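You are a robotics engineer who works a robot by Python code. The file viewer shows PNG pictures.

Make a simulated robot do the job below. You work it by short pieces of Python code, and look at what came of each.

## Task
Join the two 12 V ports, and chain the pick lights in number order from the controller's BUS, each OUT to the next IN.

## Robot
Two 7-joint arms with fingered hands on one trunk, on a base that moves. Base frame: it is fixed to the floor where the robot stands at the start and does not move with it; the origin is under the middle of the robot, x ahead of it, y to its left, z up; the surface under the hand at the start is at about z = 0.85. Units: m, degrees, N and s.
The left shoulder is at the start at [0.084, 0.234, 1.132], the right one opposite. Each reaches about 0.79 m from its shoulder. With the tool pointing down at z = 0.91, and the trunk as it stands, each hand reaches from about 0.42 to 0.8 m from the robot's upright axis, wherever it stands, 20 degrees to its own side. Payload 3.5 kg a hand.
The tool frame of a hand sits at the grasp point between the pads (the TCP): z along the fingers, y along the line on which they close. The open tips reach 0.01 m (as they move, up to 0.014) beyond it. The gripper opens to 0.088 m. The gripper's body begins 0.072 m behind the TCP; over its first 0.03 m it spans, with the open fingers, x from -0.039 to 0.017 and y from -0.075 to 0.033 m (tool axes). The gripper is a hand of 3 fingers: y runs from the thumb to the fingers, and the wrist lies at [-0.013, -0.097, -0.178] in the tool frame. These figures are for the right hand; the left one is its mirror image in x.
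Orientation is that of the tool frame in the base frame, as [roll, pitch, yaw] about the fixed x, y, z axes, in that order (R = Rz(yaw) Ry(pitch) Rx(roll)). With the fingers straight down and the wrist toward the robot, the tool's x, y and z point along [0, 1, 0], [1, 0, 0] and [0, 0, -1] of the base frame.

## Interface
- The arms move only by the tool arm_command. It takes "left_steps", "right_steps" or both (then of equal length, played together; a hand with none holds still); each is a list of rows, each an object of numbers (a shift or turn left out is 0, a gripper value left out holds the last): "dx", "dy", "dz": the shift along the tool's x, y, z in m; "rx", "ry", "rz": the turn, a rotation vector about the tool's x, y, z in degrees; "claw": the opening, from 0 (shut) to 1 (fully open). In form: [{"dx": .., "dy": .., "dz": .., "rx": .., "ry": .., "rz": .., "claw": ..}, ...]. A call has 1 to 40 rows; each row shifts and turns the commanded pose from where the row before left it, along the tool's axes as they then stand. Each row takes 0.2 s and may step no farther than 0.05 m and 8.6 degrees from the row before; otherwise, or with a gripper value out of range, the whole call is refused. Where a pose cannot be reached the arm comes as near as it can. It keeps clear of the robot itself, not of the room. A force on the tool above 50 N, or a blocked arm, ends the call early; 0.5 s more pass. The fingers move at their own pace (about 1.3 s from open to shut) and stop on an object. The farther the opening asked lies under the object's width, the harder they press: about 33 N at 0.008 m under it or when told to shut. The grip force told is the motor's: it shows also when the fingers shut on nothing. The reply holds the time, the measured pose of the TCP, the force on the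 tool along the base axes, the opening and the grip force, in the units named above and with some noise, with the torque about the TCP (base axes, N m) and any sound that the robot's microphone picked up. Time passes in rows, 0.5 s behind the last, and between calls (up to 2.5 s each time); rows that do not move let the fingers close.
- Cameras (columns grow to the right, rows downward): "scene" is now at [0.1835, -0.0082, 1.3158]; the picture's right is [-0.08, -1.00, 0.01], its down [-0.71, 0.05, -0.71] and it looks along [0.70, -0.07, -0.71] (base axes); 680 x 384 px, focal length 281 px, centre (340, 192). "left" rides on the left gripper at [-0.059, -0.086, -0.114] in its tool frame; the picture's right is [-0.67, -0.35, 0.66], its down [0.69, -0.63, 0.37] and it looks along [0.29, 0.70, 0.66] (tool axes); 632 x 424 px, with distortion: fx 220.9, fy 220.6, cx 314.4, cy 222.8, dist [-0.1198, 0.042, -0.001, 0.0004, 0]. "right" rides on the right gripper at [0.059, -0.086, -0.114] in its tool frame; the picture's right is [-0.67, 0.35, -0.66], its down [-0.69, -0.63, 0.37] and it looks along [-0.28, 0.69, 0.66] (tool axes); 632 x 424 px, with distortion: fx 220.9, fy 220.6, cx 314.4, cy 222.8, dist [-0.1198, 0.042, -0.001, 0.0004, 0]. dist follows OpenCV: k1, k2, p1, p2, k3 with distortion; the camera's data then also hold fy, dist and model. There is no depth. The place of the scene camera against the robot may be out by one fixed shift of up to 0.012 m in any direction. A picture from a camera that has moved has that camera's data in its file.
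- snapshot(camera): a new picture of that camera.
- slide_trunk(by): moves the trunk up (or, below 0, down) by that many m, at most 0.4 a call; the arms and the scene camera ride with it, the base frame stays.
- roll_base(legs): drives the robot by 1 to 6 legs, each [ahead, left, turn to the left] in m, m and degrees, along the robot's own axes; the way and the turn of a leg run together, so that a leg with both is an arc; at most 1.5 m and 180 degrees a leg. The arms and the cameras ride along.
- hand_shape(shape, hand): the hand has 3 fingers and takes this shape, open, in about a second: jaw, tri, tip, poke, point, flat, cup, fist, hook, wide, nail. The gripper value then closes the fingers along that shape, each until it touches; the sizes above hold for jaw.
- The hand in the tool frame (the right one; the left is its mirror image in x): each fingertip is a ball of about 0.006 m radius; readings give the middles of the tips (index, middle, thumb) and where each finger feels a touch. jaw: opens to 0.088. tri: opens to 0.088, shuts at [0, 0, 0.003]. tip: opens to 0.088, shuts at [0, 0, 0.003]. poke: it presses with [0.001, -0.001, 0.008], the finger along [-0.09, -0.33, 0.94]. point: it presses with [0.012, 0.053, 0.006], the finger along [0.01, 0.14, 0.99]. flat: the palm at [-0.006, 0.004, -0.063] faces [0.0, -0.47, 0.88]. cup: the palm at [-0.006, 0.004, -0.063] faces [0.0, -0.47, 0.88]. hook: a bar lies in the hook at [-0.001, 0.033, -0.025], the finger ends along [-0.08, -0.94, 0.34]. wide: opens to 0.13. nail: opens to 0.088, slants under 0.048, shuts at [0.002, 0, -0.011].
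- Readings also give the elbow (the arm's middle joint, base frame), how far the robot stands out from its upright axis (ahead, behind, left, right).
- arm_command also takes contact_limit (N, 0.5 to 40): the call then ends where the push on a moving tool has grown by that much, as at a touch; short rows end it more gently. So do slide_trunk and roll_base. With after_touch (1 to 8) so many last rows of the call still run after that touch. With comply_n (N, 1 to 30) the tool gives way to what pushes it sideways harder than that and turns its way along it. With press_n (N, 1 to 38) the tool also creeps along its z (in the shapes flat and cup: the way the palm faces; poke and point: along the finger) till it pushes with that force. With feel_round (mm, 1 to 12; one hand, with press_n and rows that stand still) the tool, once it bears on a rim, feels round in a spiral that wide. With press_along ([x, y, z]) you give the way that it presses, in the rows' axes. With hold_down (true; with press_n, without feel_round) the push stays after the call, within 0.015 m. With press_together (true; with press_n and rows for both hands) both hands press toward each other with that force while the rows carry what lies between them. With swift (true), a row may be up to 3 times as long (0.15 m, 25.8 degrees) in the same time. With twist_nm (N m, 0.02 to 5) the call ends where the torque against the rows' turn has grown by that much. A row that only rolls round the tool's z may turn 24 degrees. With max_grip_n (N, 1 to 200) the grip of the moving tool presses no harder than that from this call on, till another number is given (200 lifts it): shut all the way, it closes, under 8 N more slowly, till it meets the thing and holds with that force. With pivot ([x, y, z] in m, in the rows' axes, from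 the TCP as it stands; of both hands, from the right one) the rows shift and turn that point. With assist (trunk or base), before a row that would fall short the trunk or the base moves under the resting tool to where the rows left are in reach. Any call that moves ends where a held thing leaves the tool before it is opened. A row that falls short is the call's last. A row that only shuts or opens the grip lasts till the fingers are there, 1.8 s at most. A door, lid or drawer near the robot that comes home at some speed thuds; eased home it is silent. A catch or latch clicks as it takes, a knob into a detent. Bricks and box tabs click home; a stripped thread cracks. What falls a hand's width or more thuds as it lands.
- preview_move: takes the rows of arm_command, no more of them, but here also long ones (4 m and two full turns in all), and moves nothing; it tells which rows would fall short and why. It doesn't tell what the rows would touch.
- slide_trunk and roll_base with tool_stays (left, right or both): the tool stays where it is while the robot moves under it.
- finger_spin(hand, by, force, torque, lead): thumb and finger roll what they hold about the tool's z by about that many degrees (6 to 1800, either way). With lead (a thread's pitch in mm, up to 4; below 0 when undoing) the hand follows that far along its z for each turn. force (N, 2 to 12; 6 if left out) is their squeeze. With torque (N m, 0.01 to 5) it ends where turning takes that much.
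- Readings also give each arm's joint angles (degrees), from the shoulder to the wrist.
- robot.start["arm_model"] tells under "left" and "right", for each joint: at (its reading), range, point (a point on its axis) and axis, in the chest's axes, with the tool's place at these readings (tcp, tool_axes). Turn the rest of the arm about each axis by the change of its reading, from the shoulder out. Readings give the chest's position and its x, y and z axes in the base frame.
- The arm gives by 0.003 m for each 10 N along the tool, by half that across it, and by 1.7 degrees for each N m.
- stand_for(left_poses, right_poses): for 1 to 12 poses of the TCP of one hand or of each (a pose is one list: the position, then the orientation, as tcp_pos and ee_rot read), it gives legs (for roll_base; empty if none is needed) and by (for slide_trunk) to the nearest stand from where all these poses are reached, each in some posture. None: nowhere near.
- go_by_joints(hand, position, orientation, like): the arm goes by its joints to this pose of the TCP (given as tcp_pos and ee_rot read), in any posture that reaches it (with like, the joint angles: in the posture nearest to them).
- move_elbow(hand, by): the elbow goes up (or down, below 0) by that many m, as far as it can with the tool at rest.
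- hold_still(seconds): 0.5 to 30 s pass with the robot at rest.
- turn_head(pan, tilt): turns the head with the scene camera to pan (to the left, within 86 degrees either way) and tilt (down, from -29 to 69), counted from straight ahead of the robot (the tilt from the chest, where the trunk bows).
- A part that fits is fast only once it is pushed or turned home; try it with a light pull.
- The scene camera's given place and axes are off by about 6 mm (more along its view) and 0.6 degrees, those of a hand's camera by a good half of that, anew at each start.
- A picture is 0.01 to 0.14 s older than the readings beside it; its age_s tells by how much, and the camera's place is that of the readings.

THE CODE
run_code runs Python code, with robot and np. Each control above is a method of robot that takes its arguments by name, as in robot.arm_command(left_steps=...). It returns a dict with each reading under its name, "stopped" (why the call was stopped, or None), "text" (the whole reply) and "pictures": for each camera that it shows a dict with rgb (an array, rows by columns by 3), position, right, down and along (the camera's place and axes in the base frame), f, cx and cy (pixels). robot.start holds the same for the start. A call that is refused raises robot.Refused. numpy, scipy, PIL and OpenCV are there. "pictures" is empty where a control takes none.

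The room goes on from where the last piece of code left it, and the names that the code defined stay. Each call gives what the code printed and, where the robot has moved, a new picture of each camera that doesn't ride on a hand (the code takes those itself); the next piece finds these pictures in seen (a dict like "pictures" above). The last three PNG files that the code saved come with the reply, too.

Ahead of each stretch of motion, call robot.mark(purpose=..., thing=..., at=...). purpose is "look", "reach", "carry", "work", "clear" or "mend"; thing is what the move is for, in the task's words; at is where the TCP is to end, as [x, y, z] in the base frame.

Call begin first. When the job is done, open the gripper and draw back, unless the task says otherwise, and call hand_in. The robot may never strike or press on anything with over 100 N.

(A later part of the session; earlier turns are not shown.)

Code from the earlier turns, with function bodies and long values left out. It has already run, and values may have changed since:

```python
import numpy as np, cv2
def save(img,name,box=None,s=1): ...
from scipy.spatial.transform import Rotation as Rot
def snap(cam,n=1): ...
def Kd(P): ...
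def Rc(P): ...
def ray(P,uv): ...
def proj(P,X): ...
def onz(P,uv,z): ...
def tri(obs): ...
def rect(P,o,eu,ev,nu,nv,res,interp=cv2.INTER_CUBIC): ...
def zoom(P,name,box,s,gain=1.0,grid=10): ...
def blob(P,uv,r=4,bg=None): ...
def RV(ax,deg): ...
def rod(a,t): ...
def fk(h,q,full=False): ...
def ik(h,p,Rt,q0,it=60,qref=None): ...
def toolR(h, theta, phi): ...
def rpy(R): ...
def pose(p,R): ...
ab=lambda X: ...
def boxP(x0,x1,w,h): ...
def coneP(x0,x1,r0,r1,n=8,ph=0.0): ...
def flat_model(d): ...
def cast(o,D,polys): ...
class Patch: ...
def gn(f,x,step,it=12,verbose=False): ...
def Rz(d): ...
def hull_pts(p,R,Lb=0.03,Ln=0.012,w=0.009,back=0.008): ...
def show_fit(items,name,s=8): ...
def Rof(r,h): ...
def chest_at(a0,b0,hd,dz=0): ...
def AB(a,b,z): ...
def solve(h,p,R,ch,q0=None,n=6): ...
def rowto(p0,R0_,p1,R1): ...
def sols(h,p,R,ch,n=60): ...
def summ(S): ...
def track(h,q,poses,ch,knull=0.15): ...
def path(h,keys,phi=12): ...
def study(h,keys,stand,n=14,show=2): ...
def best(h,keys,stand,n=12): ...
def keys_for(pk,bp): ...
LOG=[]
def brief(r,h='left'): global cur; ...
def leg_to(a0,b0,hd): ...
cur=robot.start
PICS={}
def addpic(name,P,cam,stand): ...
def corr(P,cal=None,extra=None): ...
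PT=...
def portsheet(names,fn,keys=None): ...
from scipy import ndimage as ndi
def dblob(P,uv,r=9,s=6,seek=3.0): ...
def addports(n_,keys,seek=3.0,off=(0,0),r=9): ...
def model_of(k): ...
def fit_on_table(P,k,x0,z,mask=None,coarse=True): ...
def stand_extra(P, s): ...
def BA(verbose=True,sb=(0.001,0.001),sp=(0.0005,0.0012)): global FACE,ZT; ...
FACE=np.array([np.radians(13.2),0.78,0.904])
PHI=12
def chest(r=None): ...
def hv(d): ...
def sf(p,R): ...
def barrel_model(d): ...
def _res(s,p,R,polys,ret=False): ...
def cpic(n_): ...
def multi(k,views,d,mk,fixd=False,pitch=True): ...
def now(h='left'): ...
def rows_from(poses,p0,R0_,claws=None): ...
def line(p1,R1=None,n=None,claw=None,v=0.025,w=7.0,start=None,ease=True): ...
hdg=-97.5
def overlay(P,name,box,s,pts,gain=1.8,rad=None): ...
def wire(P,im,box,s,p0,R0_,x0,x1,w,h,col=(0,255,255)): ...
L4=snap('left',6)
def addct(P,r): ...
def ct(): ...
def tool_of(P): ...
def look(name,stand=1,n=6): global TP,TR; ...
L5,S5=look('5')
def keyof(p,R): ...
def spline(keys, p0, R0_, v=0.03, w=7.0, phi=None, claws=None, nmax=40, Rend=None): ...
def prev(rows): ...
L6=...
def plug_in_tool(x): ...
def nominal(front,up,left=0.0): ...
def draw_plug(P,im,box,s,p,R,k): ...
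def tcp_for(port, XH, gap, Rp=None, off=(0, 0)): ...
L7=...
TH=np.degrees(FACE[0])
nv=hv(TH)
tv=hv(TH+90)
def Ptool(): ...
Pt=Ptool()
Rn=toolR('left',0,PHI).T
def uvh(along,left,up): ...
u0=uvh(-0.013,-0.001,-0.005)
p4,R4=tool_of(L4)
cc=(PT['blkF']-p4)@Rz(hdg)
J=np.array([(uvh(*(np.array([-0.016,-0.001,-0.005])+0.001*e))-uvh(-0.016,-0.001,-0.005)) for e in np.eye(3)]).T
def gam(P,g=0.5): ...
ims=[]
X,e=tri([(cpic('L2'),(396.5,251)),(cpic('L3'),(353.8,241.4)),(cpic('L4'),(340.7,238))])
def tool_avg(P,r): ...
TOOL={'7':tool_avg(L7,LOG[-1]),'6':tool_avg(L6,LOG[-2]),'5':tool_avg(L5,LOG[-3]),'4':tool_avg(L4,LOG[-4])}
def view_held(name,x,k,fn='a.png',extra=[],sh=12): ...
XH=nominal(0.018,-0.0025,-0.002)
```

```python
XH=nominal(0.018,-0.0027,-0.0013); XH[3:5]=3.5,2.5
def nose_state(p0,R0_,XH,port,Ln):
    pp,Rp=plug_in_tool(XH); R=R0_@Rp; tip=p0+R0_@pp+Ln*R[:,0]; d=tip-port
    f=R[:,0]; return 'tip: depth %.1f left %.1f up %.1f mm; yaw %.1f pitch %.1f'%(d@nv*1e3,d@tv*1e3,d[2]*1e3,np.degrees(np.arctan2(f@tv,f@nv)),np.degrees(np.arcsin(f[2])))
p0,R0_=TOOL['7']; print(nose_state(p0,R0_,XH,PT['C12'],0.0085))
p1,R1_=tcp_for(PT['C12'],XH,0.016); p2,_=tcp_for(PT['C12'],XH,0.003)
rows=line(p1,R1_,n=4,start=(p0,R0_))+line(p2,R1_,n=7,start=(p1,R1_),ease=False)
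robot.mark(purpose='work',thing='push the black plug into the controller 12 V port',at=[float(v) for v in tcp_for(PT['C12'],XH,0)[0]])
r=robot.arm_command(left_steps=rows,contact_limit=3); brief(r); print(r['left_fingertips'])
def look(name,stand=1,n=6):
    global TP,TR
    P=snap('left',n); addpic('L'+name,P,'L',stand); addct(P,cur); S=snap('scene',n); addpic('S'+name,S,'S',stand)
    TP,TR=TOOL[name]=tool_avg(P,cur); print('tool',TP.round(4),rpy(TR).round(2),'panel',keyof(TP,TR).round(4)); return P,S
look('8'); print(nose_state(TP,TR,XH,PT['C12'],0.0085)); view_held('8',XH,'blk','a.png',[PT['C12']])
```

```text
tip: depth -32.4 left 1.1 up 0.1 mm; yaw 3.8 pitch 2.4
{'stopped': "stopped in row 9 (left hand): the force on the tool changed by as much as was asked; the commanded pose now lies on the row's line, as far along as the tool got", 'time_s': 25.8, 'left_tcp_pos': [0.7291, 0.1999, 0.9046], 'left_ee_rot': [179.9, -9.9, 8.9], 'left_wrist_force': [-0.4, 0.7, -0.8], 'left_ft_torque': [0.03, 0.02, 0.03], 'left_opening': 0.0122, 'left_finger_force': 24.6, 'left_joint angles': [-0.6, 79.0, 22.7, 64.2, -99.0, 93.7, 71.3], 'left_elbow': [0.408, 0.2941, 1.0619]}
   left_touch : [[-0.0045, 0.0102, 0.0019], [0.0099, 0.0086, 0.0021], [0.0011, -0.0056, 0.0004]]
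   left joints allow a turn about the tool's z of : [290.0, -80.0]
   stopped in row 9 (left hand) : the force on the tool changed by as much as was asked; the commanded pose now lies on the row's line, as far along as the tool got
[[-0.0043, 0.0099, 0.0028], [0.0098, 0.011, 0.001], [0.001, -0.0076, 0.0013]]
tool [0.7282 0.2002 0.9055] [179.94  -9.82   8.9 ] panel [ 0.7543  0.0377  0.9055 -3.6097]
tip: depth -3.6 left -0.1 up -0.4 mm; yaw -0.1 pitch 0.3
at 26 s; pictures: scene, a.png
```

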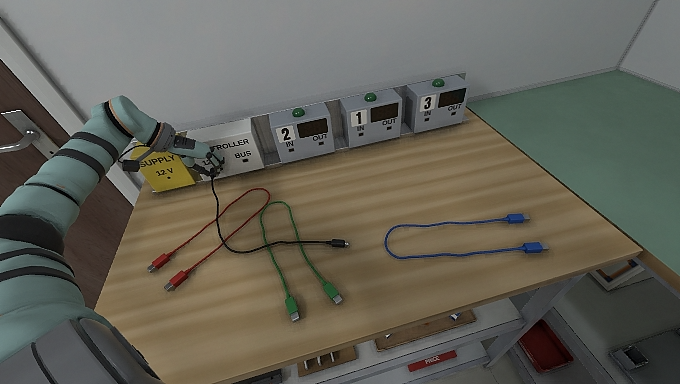

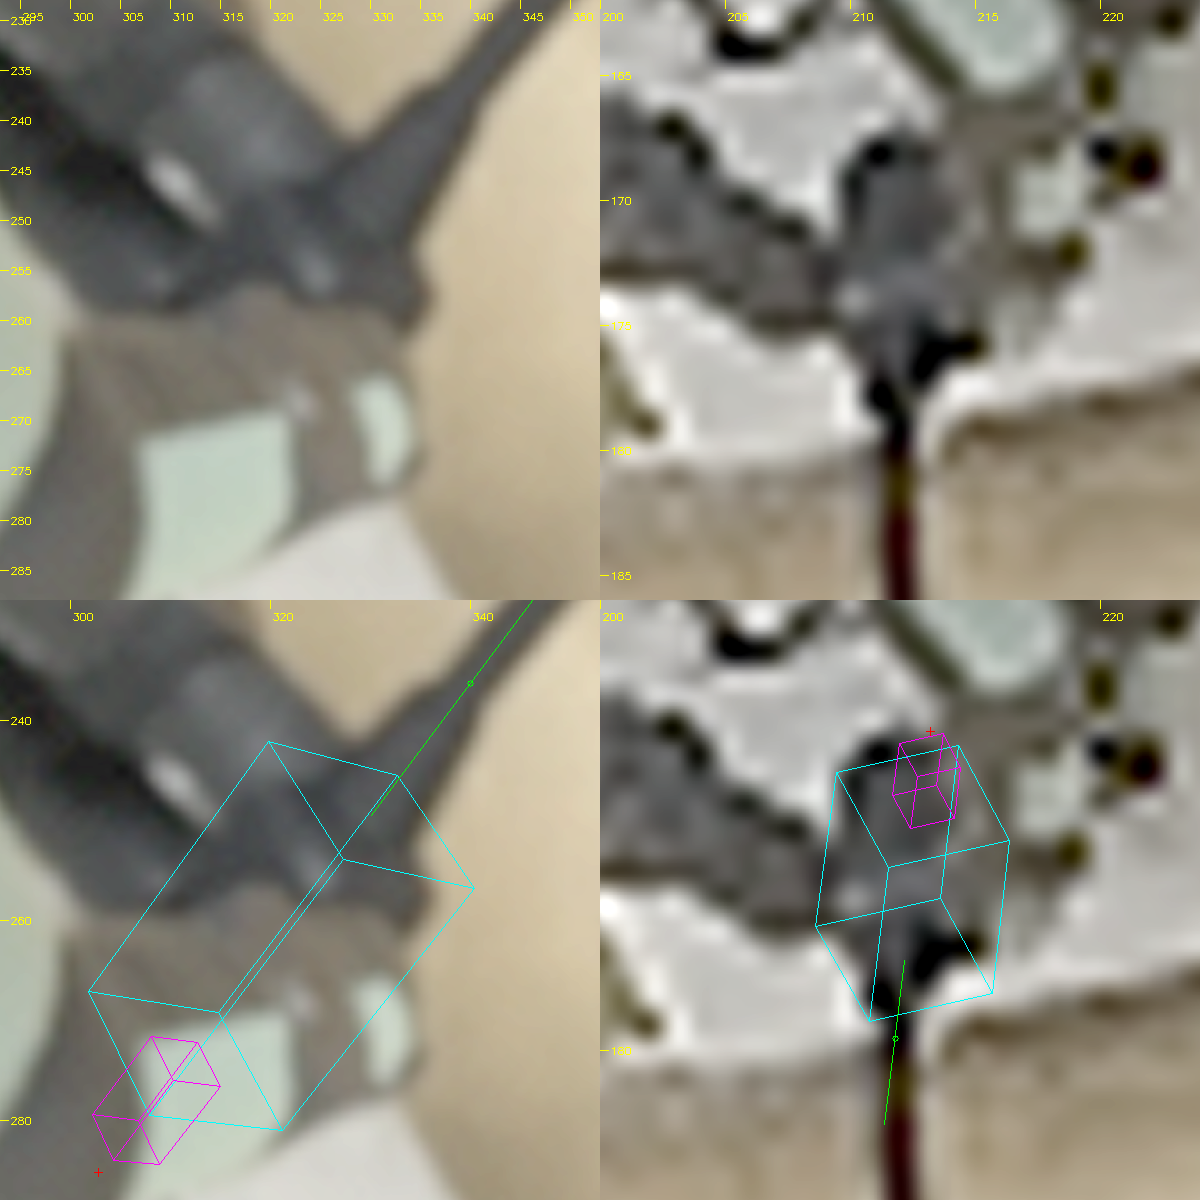

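```python
def along(): return [float(v) for v in TR.T@nv]
r=robot.arm_command(left_steps=[{}]*3,press_n=10,feel_round=4,press_along=along()); brief(r); print(r['text'][:1500]); 
look('9'); print(nose_state(TP,TR,XH,PT['C12'],0.0085)); view_held('9',XH,'blk','a.png',[PT['C12']])
```

```text
{'stopped': 'stopped in row 3 (left hand): it sank and bears again, or is held from two sides; the commanded pose is now the measured one', 'time_s': 39.3, 'left_tcp_pos': [0.7341, 0.2022, 0.9096], 'left_ee_rot': [179.1, -7.2, 7.0], 'left_wrist_force': [-4.9, -1.6, 0.1], 'left_ft_torque': [0.01, 0.03, -0.02], 'left_opening': 0.0121, 'left_finger_force': 24.8, 'left_joint angles': [6.8, 81.4, 14.4, 56.1, -97.0, 98.6, 64.9], 'left_elbow': [0.4248, 0.2825, 1.0738]}
   left_mean force : [-5.43, -1.4, -0.75]
   left_touch : [[-0.0073, 0.0103, 0.0031], [0.0099, 0.0086, 0.0026], [-0.0006, -0.0041, 0.0008]]
   right_mean force : [0.06, 0.01, -0.05]
   left joints allow a turn about the tool's z of : [40.0, -70.0]
   the left tool went since the first touch : [0.0046, 0.0023, 0.0021]
   stopped in row 3 (left hand) : it sank and bears again, or is held from two sides; the commanded pose is now the measured one
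time_s: 39.3
left_tcp_pos: [0.7341, 0.2022, 0.9096]
left_ee_rot: [179.1, -7.2, 7.0]
left_wrist_force: [-4.9, -1.6, 0.1]
left_mean force: [-5.43, -1.4, -0.75]
left_ft_torque: [0.01, 0.03, -0.02]
left_opening: 0.0121
left_finger_force: 24.8
left_shape: jaw
left_fingertips: [[-0.0072, 0.011, 0.003], [0.0103, 0.0113, 0.002], [-0.0007, -0.0076, 0.001]]
left_touch: [[-0.0073, 0.0103, 0.0031], [0.0099, 0.0086, 0.0026], [-0.0006, -0.0041, 0.0008]]
left_joint angles: [6.8, 81.4, 14.4, 56.1, -97.0, 98.6, 64.9]
left_elbow: [0.4248, 0.2825, 1.0738]
right_tcp_pos: [0.3198, -0.5075, 1.163]
right_ee_rot: [-179.9, -0.1, 54.6]
right_wrist_force: [-0.7, -0.3, -0.3]
right_mean force: [0.06, 0.01, -0.05]
right_ft_torque: [-0.01, -0.01, 0.0]
right_opening: 0.0878
right_finger_force: 0.1
right_shape: jaw
right_fingertips: [[0.0055, 0.0485, 0.0019], [-0.0089, 0.0498, 0.0025], [0.0002, -0.0495, 0.0012]]
right_joint angles: [121.0, 76.0, -72.5, 116.9, -123.2, 104.7, -143.7]
right_elbow: [-0.0094, -0.6036, 1.2802]
left joints allow a turn about the tool's z of: [40.0, -70.0]
the left tool went since the first touch: [0.0046, 0.0023, 0.0021]
trunk travel left (down, up): [-0.199, 0.256]
robot x, y, heading: [0.03, -0.0967, -35.1]
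stands out: [0.535, 0.265, 0.774, 0.497]
chest position: [0.0504, -0.1124, 1.1214]
chest axes: [[0.8025, -0.5707, -0.174], [0.5794, 0.815, -0.0006], [0.1421, -0.1004, 0.9847]]
head pan, tilt: [34.1, 36.0]
stopped in row 3 (left hand): it sank and bears again, or is held from t
tool [0.7347 0.202  0.909 ] [179.16  -7.18   7.04] panel [ 0.761   0.0381  0.909  -5.4679]
tip: depth 2.8 left -0.7 up 1.9 mm; yaw -2.1 pitch -2.4
at 39 s; pictures: scene, a.png
```

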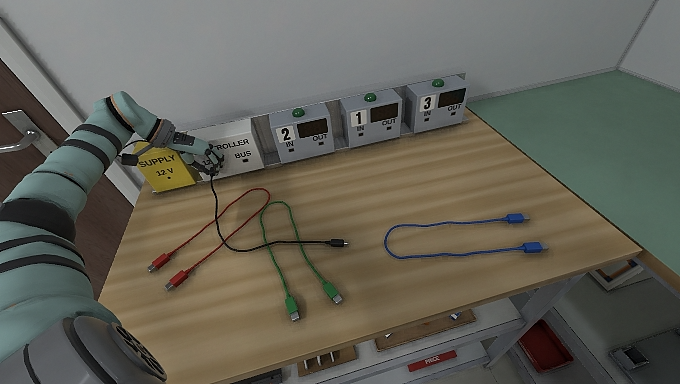

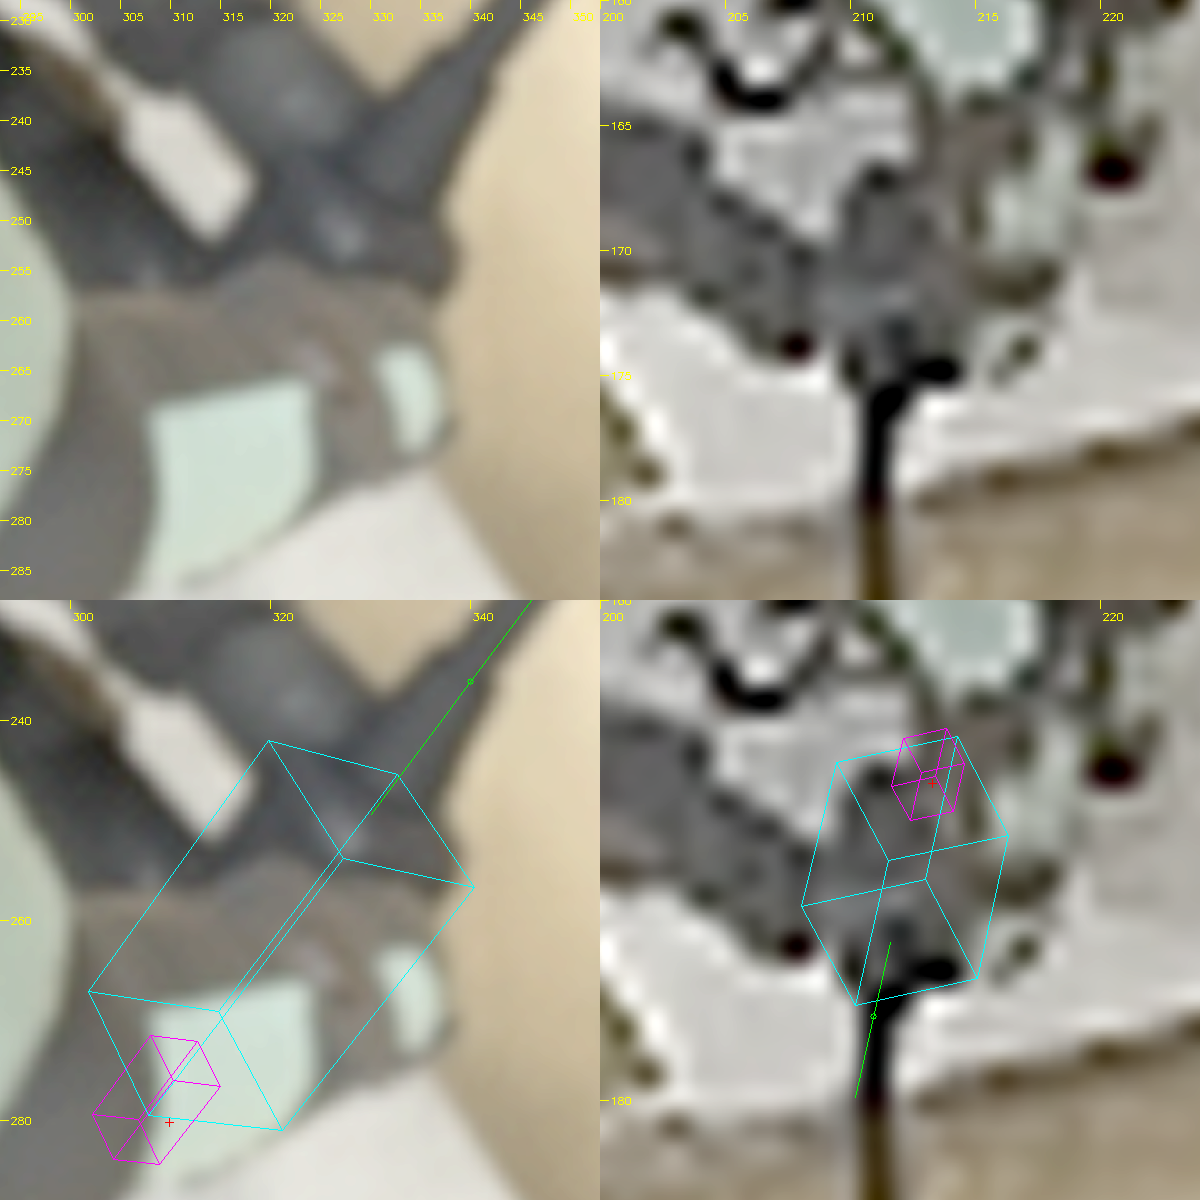

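```python
ims=[]
for n_ in ('L4','L7','L8','L9'):
    ims.append(zoom(gam(PICS[n_],0.6),None,(312,218,354,264),9,1.7,grid=5))
save(np.hstack(ims),'a.png')
ims=[]
for n_ in ('S1','S7','S8','S9'):
    x0,y0=201,158; a=PICS[n_]['rgb'][y0:y0+32,x0:x0+24]; a=(255*(a/255.)**0.55).astype(np.uint8)
    ims.append(cv2.resize(a,None,fx=16,fy=16,interpolation=cv2.INTER_LINEAR))
save(np.hstack(ims),'b.png')
# size of the round hole
P=cpic('L7'); im=rect(P,PT['C12']+0.015*tv+[0,0,0.015],-tv,[0,0,-1],300,300,0.0001); 
g=im.astype(float).mean(2); m=ndi.label(g<(g[140:160,140:160].mean()+np.median(g[200:]))/2)[0]; m=m==m[150,150]; print('hole dia',2*np.sqrt(m.sum()/np.pi)*0.1, np.ptp(np.where(m),axis=1)*0.1)
save(im,'c.png',s=2)
```

```text
hole dia 6.411934567624534 [6.3 6.5]
at 39 s; pictures: a.png, b.png, c.png
```

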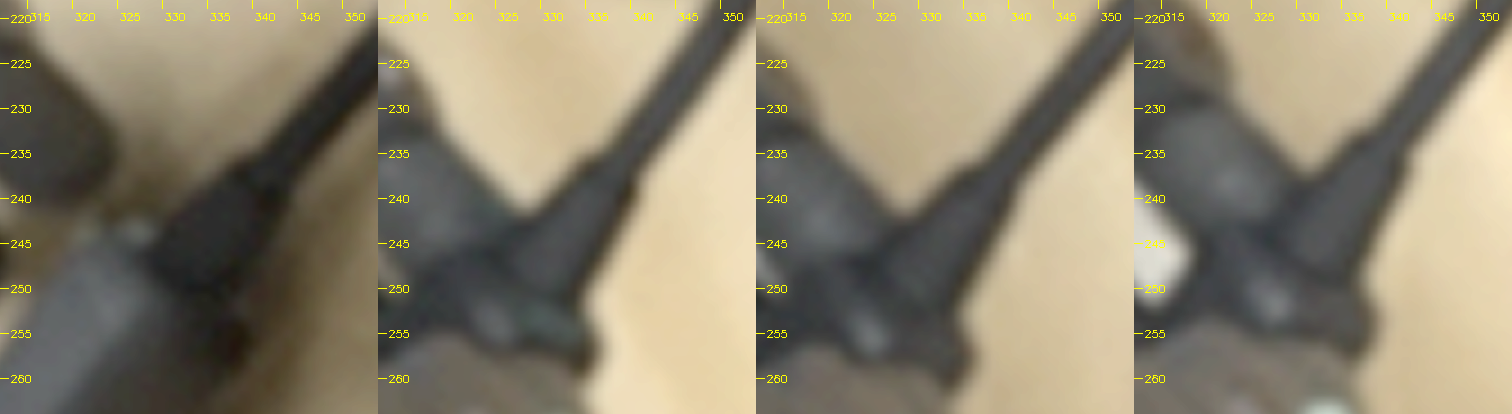

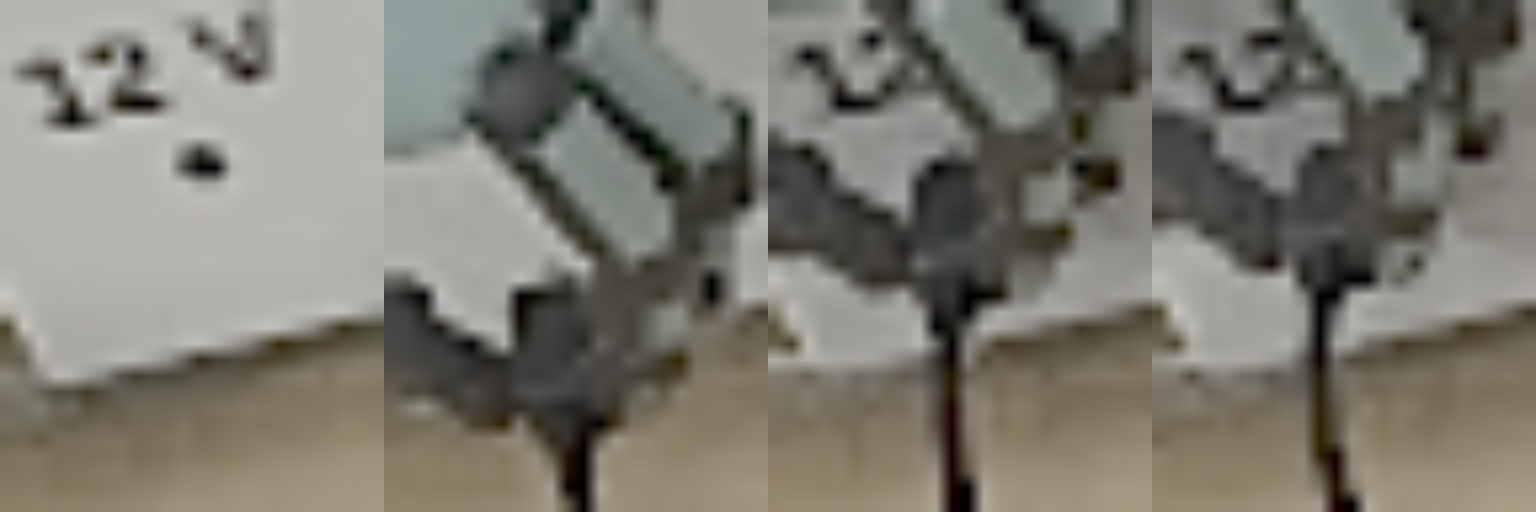

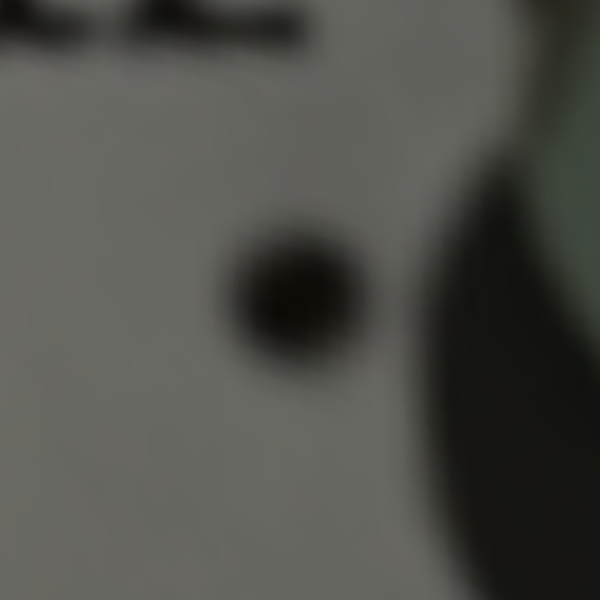

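```python
tip=Rn@np.array([0.024,-0.0005,-0.0045])
rv=TR.T@(-tv)*1.2
rows=[dict(rx=float(rv[0]),ry=float(rv[1]),rz=float(rv[2])) for i in range(6)]+[{}]*5
r=robot.arm_command(left_steps=rows,press_n=10,press_along=[float(v) for v in TR.T@(nv*0.998-np.array([0,0,0.06]))],pivot=[float(v) for v in tip],max_grip_n=33); brief(r); print(r['left_fingertips'])
look('10'); print(nose_state(TP,TR,XH,PT['C12'],0.0085)); view_held('10',XH,'blk','a.png',[PT['C12']])
```

```text
{'stopped': None, 'time_s': 41.6, 'left_tcp_pos': [0.7343, 0.2014, 0.907], 'left_ee_rot': [179.8, -14.2, 7.0], 'left_wrist_force': [-9.0, -1.6, 0.4], 'left_ft_torque': [0.0, 0.03, -0.01], 'left_opening': 0.0092, 'left_finger_force': 33.5, 'left_joint angles': [-1.3, 78.7, 23.1, 64.5, -97.3, 90.5, 68.1], 'left_elbow': [0.4027, 0.2942, 1.0623]}
   left_mean force : [-8.9, -1.71, 0.88]
   left_touch : [[-0.0062, 0.01, 0.003], [0.0091, 0.0084, 0.0028], [-0.0016, -0.005, 0.001]]
   right_mean force : [0.09, 0.05, -0.05]
   left joints allow a turn about the tool's z of : [340.0, -80.0]
[[-0.0064, 0.0098, 0.0038], [0.0089, 0.0103, 0.003], [-0.0007, -0.0076, 0.001]]
tool [0.7343 0.2013 0.9069] [179.82 -14.15   6.99] panel [ 0.7605  0.0375  0.9069 -5.513 ]
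tip: depth 2.7 left -1.3 up 3.0 mm; yaw -2.0 pitch 4.6
at 42 s; pictures: scene, a.png
```

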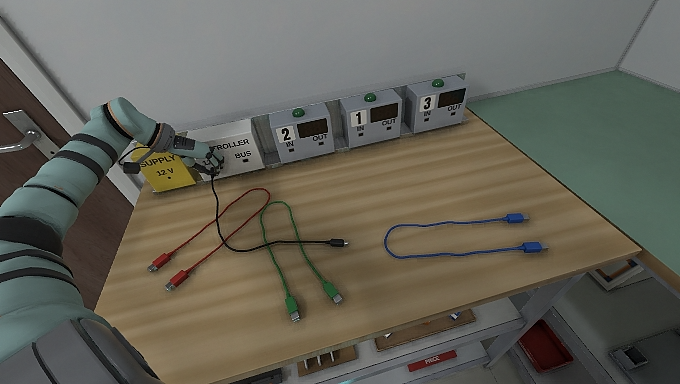

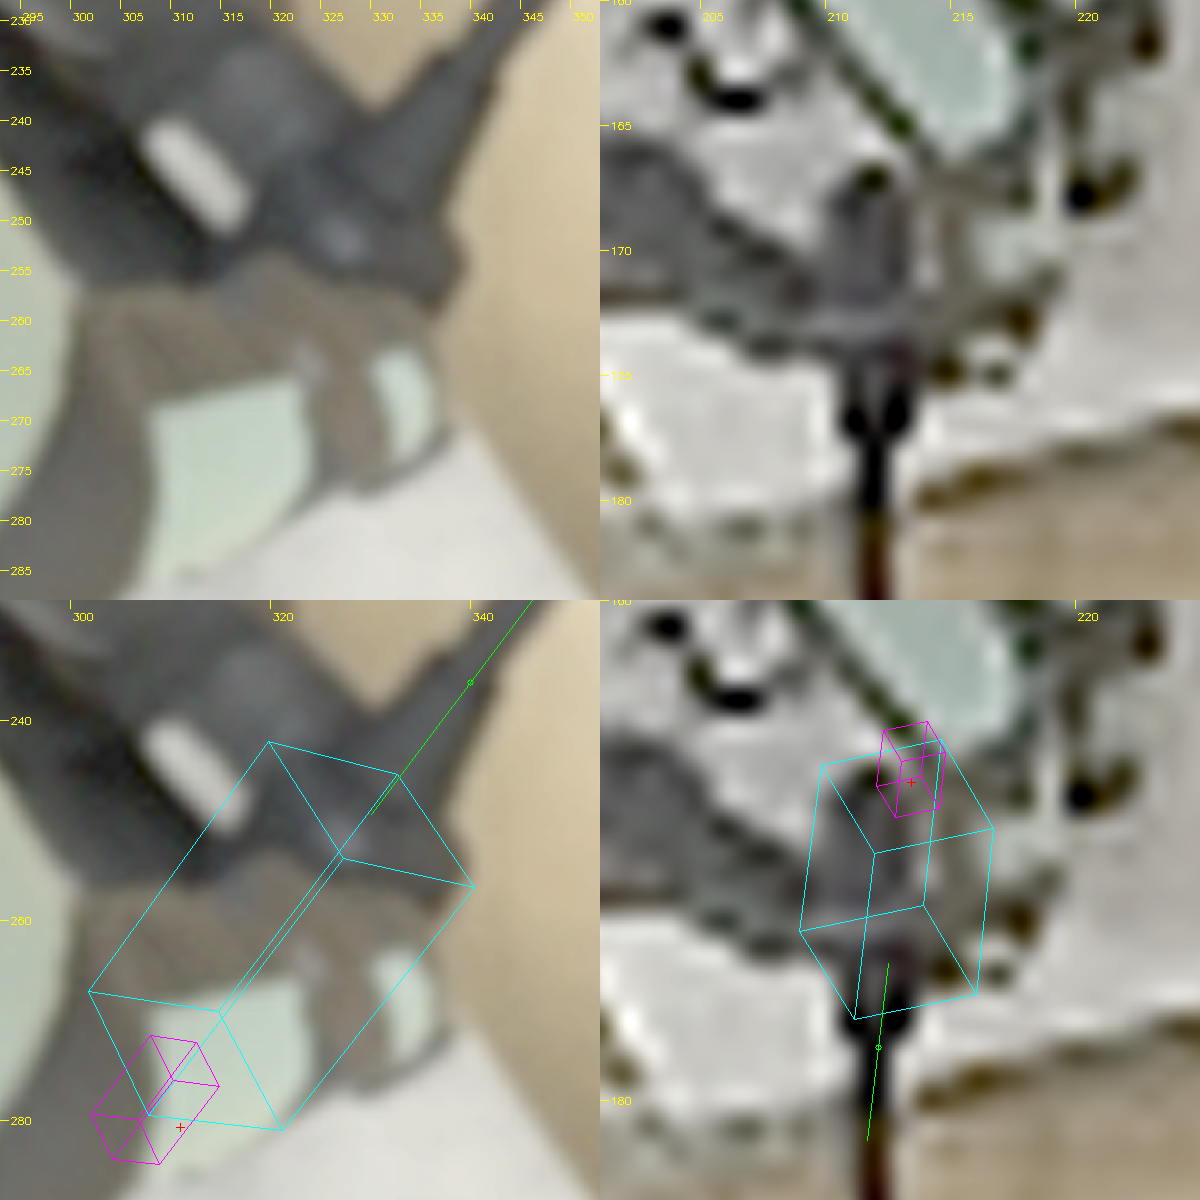

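```python
def edge_pts(P,a,b,side,n=12,half=4.0):
    # sub-pixel silhouette edge between image points a,b (dark plug on light ground), searched along the normal
    g=P['rgb'].astype(np.float32).mean(2); a=np.array(a,float); b=np.array(b,float); d=(b-a)/np.linalg.norm(b-a); nrm=np.array([-d[1],d[0]])*side; out=[]
    s=np.arange(-half,half+.01,0.1)
    for t in np.linspace(0,1,n):
        q=a+(b-a)*t+s[:,None]*nrm; v=cv2.remap(g,q[None,:,0].astype(np.float32),q[None,:,1].astype(np.float32),cv2.INTER_CUBIC)[0]
        i=np.argmax(np.gradient(ndi.gaussian_filter1d(v,3))); out.append(q[i])
    return np.array(out)
def relief_axis(n_,end,base):
    P=PICS[n_]; end=np.array(end,float); base=np.array(base,float); res=[]
    for it in range(2):
        d=(end-base)/np.linalg.norm(end-base); nrm=np.array([-d[1],d[0]]); L=np.linalg.norm(end-base); lines=[]
        for sd,t0 in ((1,0.05),(-1,0.3)):
            a=base+d*L*t0+sd*nrm*(5-2*t0); b=base+d*L*0.85+sd*nrm*3.3
            e=edge_pts(P,a,b,sd,half=2.5); tt=(e-base)@d; ww=(e-base)@nrm; lines.append(np.polyfit(tt,ww,1))
        m=(lines[0]+lines[1])/2; base,end=base+nrm*m[1],end+nrm*(m[1]+m[0]*L)
    d=end-base; print(n_,'end',end.round(2),'angle',np.degrees(np.arctan2(-d[1],d[0])).round(1),'widths',(lines[0]-lines[1]).round(2)); return end,base
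RA={}
for n_,e_,b_ in [('L3',(353.8,241.4),(345.5,252)),('L4',(340.7,238),(332.5,248.5)),('L6',(339,237.5),(330.5,248.5)),('L7',(338,237),(329.7,248)),('L8',(337.7,238),(329.5,249)),('L9',(339.5,234.3),(332,246)),('L10',(340.7,234.5),(333,246))]:
    RA[n_]=relief_axis(n_,e_,b_)
d=uvh(-0.018,-0.003,-0.004)-uvh(-0.007,-0.003,-0.004); print('nominal angle',np.degrees(np.arctan2(-d[1],d[0])))
for nm in ('8','9','10'):
    p0,R0_=TOOL[nm]; uv=proj(Ptool(),R0_.T@(PT['C12']-p0)); e_,b_=RA['L'+nm]; d=uv-e_; print(nm,'port px',uv.round(1),'angle to port',np.degrees(np.arctan2(d[1],-d[0])).round(1),np.linalg.norm(d).round(1))
P=cpic('S10'); u=proj(P,PT['C12']); print(u,[(proj(P,PT['C12']+0.001*e)-u).round(3) for e in (nv,tv,np.array([0,0,1.]))])
```

```text
L3 end [353.76 241.36] angle 47.8 widths [-0.12 10.46]
L4 end [341.07 238.29] angle 50.3 widths [-0.27 12.37]
L6 end [339.51 237.89] angle 50.3 widths [-0.31 12.09]
L7 end [338.25 237.18] angle 54.4 widths [-0.23 11.42]
L8 end [338.02 238.23] angle 53.4 widths [-0.35 12.65]
L9 end [339.83 234.52] angle 53.8 widths [-0.45 13.49]
L10 end [340.35 234.26] angle 56.0 widths [-0.35 12.49]
nominal angle 52.11815169644244
8 port px [302.8 285.2] angle to port 53.1 58.7
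9 port px [309.9 280.3] angle to port 56.8 54.7
10 port px [311.  280.7] angle to port 57.8 54.9
[213.44882486 167.28859529] [array([ 0.03 , -0.235]), array([-0.398,  0.09 ]), array([-0.161, -0.304])]
at 42 s; pictures: none, as the robot has not moved
```

```python
robot.mark(purpose='mend',thing='black plug missed the controller 12 V port; line it up again',at=[float(v) for v in TP-0.006*nv])
d=TR.T@(-0.003*nv); rv=TR.T@tv*1.0
rows=[dict(dx=float(d[0]),dy=float(d[1]),dz=float(d[2]),rx=float(rv[0]),ry=float(rv[1]),rz=float(rv[2])) for i in range(3)]
r=robot.arm_command(left_steps=rows,pivot=[float(v) for v in tip]); brief(r); print(r['left_fingertips'])
look('11')
XH=nominal(0.018,-0.0033,-0.0007); XH[3:5]=4.5,0
print(nose_state(TP,TR,XH,PT['C12'],0.0093)); view_held('11',XH,'blk','a.png',[PT['C12']])
RA['L11']=relief_axis('L11',(338,237),(329.7,248))
zoom(PICS['L11'],'b.png',(120,60,420,424),3,1.5,grid=20)
```

```text
{'stopped': None, 'time_s': 42.6, 'left_tcp_pos': [0.7316, 0.2025, 0.9063], 'left_ee_rot': [179.7, -11.6, 7.1], 'left_wrist_force': [4.6, 2.0, -1.4], 'left_ft_torque': [0.02, -0.01, 0.11], 'left_opening': 0.0086, 'left_finger_force': 32.5, 'left_joint angles': [-1.4, 79.6, 22.3, 64.1, -96.8, 92.4, 68.8], 'left_elbow': [0.4049, 0.2962, 1.0675]}
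   left_touch : [[-0.0048, 0.0091, 0.0034], [0.0068, 0.0086, 0.0022], [0.002, -0.0053, 0.002]]
   left joints allow a turn about the tool's z of : [340.0, -80.0]
[[-0.0054, 0.0094, 0.0029], [0.0068, 0.0113, 0.0035], [0.0028, -0.008, 0.0003]]
tool [0.7314 0.2022 0.9065] [179.72 -11.56   7.17] panel [ 0.7578  0.039   0.9065 -5.3413]
tip: depth 0.8 left 1.0 up 0.4 mm; yaw -0.9 pitch -0.5
L11 end [340.19 238.67] angle 52.9 widths [-0.31 11.76]
at 43 s; pictures: scene, a.png, b.png
```

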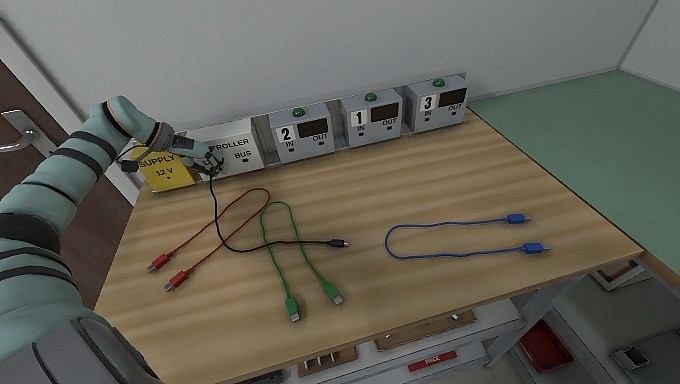

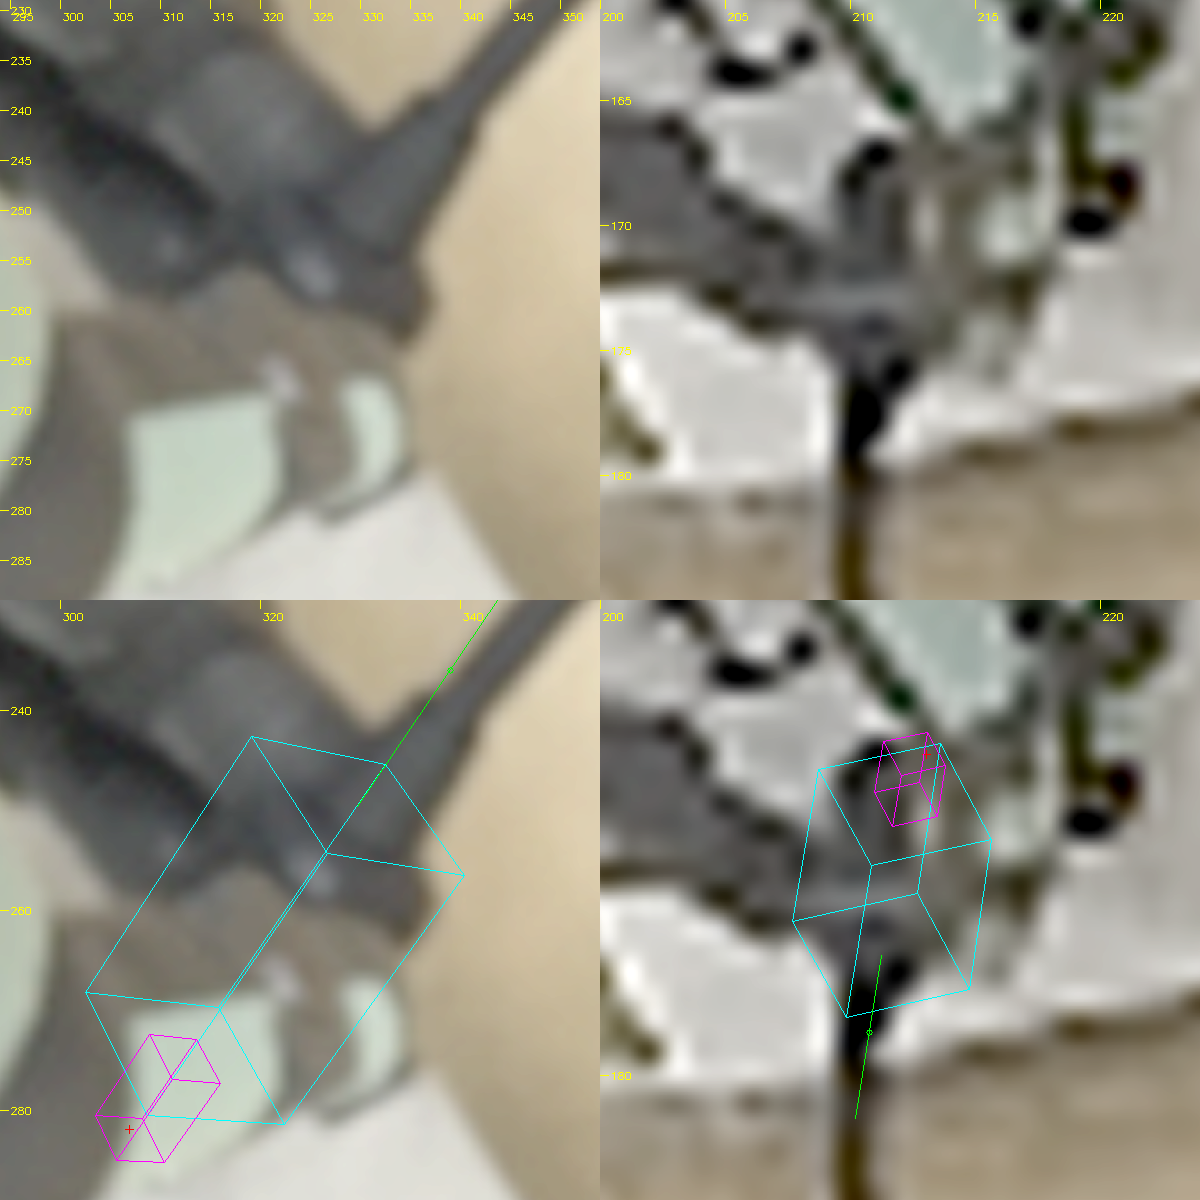

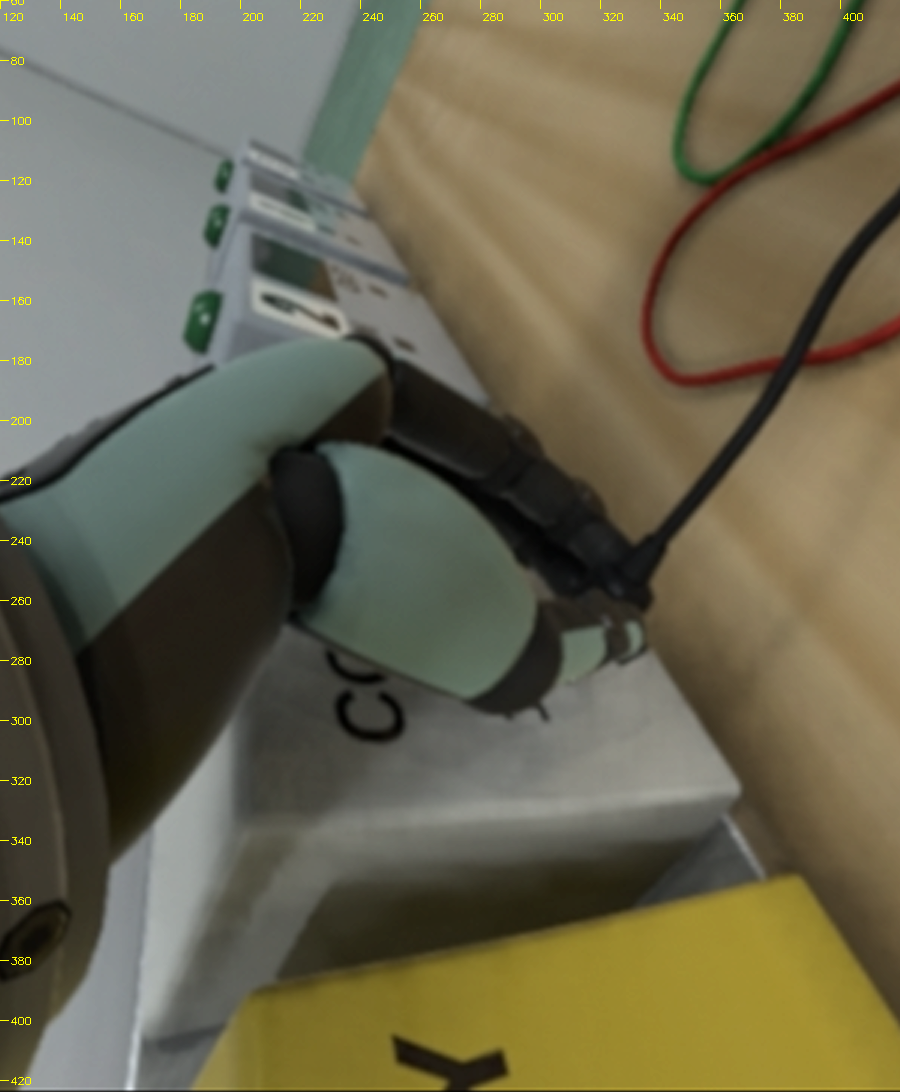

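```python
robot.mark(purpose='work',thing='push the black plug home in the controller 12 V port',at=[float(v) for v in TP+0.011*nv])
r=robot.arm_command(left_steps=[{}]*9,press_n=16,press_along=along()); brief(r); print(r['left_fingertips'])
look('12'); print(nose_state(TP,TR,XH,PT['C12'],0.0093)); view_held('12',XH,'blk','a.png',[PT['C12']])
RA['L12']=relief_axis('L12',(341,233),(333,245))
```

```text
{'stopped': None, 'time_s': 44.7, 'left_tcp_pos': [0.7377, 0.2015, 0.907], 'left_ee_rot': [179.5, -11.3, 6.9], 'left_wrist_force': [-11.5, -4.0, -0.1], 'left_ft_torque': [0.0, 0.03, -0.07], 'left_opening': 0.0089, 'left_finger_force': 33.0, 'left_joint angles': [3.7, 80.4, 17.7, 59.3, -96.6, 94.0, 65.8], 'left_elbow': [0.418, 0.2868, 1.0703]}
   left_mean force : [-7.64, -2.16, -0.14]
   left_touch : [[-0.0055, 0.0104, 0.0039], [0.0071, 0.0088, 0.0016], [-0.0014, -0.0052, 0.0009]]
   right_mean force : [-0.14, 0.12, 0.01]
   left joints allow a turn about the tool's z of : [60.0, -80.0]
   heard : snap
[[-0.0059, 0.0099, 0.0024], [0.007, 0.0107, 0.0018], [-0.0004, -0.008, 0.0006]]
tool [0.738  0.2019 0.9073] [179.56 -11.27   6.91] panel [ 0.7642  0.0373  0.9073 -5.6012]
tip: depth 7.2 left -0.8 up 1.0 mm; yaw -1.2 pitch -0.8
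L12 end [341.21 233.14] angle 58.2 widths [-0.33 12.02]
at 45 s; pictures: scene, a.png
```

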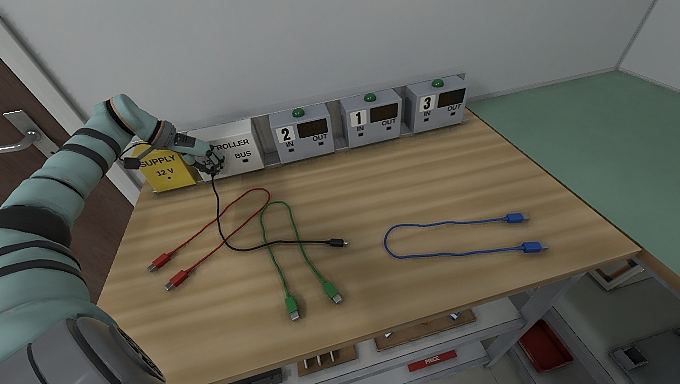

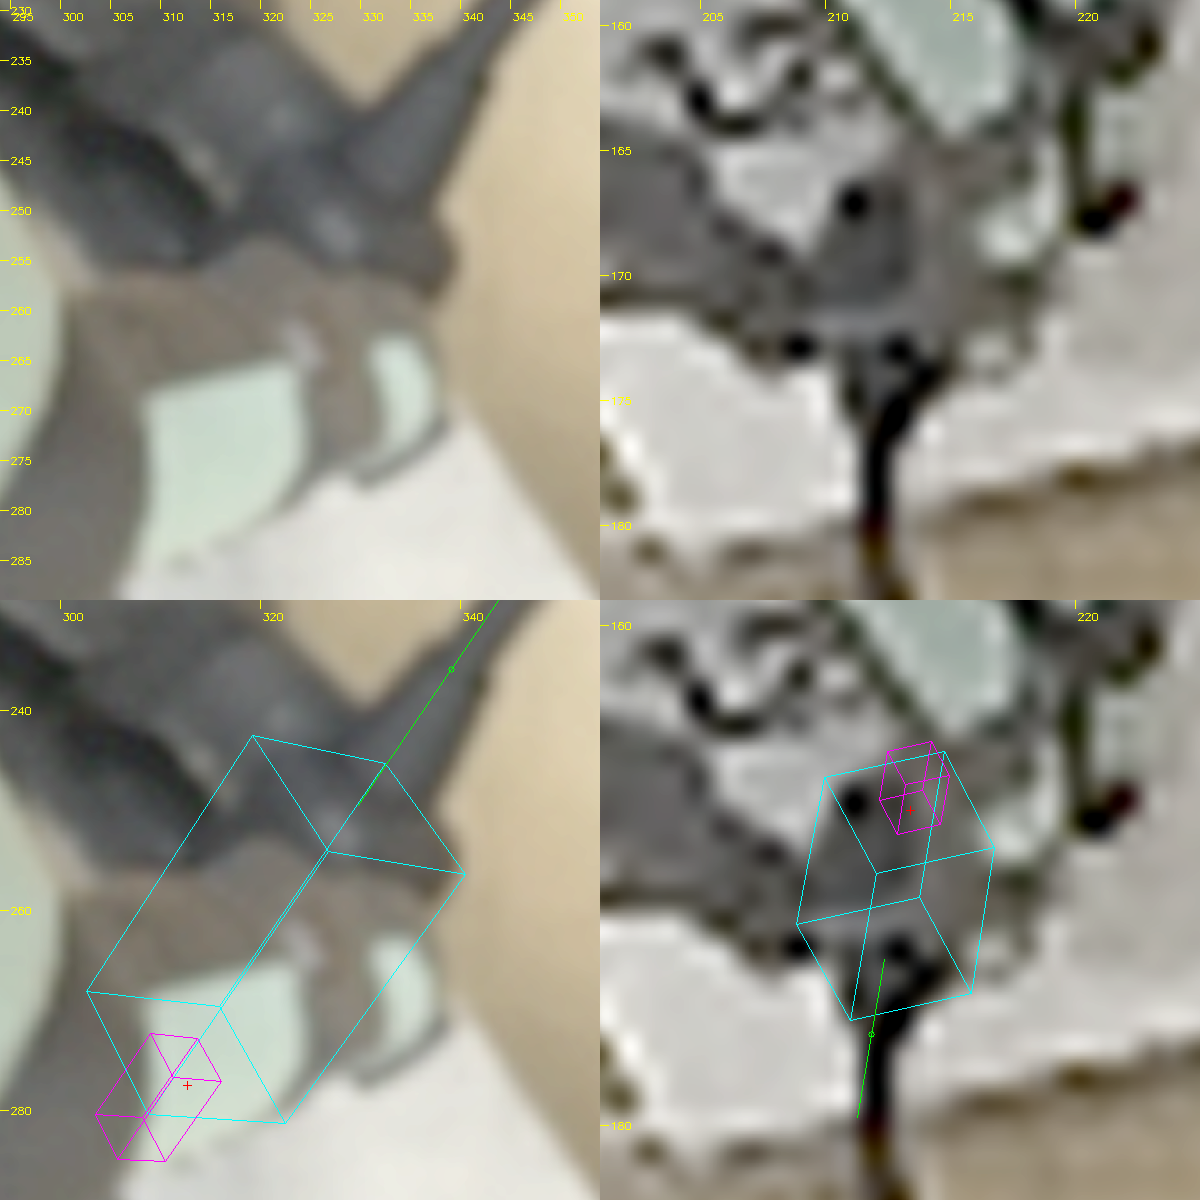

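```python
r=robot.arm_command(left_steps=[{}]*7,press_n=17,press_along=along()); brief(r); print(r['left_fingertips'])
look('13'); print(nose_state(TP,TR,XH,PT['C12'],0.0093)); view_held('13',XH,'blk','a.png',[PT['C12']])
RA['L13']=relief_axis('L13',(341,233),(333,245))
def relief_a(nm,left=-0.0037):
    Pt=Ptool(); v=Rn.T@ray(Pt,RA['L'+nm][0]); o=Rn.T@Pt['position']; X=Rn@(o+v*(left-o[1])/v[1]); p0,R0_=TOOL[nm]; return ((p0+R0_@X-PT['C12'])@Rz(TH)*1000).round(1)
for nm in ('7','8','9','10','11','12','13'): print(nm,relief_a(nm))
```

```text
{'stopped': None, 'time_s': 46.6, 'left_tcp_pos': [0.7385, 0.2015, 0.9082], 'left_ee_rot': [179.5, -11.2, 6.9], 'left_wrist_force': [-15.1, -4.5, 0.1], 'left_ft_torque': [-0.03, 0.0, -0.11], 'left_opening': 0.0087, 'left_finger_force': 33.3, 'left_joint angles': [4.6, 80.5, 16.8, 58.5, -96.7, 94.3, 65.4], 'left_elbow': [0.4199, 0.2848, 1.0697]}
   left_mean force : [-14.43, -4.33, -0.76]
   left_touch : [[-0.0064, 0.0104, 0.0029], [0.0068, 0.0091, 0.0032], [-0.0023, -0.0048, 0.0008]]
   right_mean force : [0.01, 0.11, 0.1]
   left joints allow a turn about the tool's z of : [50.0, -80.0]
[[-0.0047, 0.0098, 0.0026], [0.0065, 0.0107, 0.0034], [-0.0022, -0.0084, 0.0007]]
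tool [0.7383 0.2012 0.9083] [179.52 -11.18   6.84] panel [ 0.7643  0.0366  0.9083 -5.669 ]
tip: depth 7.3 left -1.6 up 2.0 mm; yaw -1.3 pitch -0.9
L13 end [341.39 233.26] angle 56.9 widths [-0.34 12.52]
7 [-76.1  -2.   -1.1]
8 [-46.5  -0.3  -0.4]
9 [-43.2   0.9   5. ]
10 [-43.6   0.3   0.1]
11 [-43.    1.4  -2. ]
12 [-41.1   0.3   1.6]
13 [-40.9  -0.4   2.4]
at 47 s; pictures: scene, a.png
```

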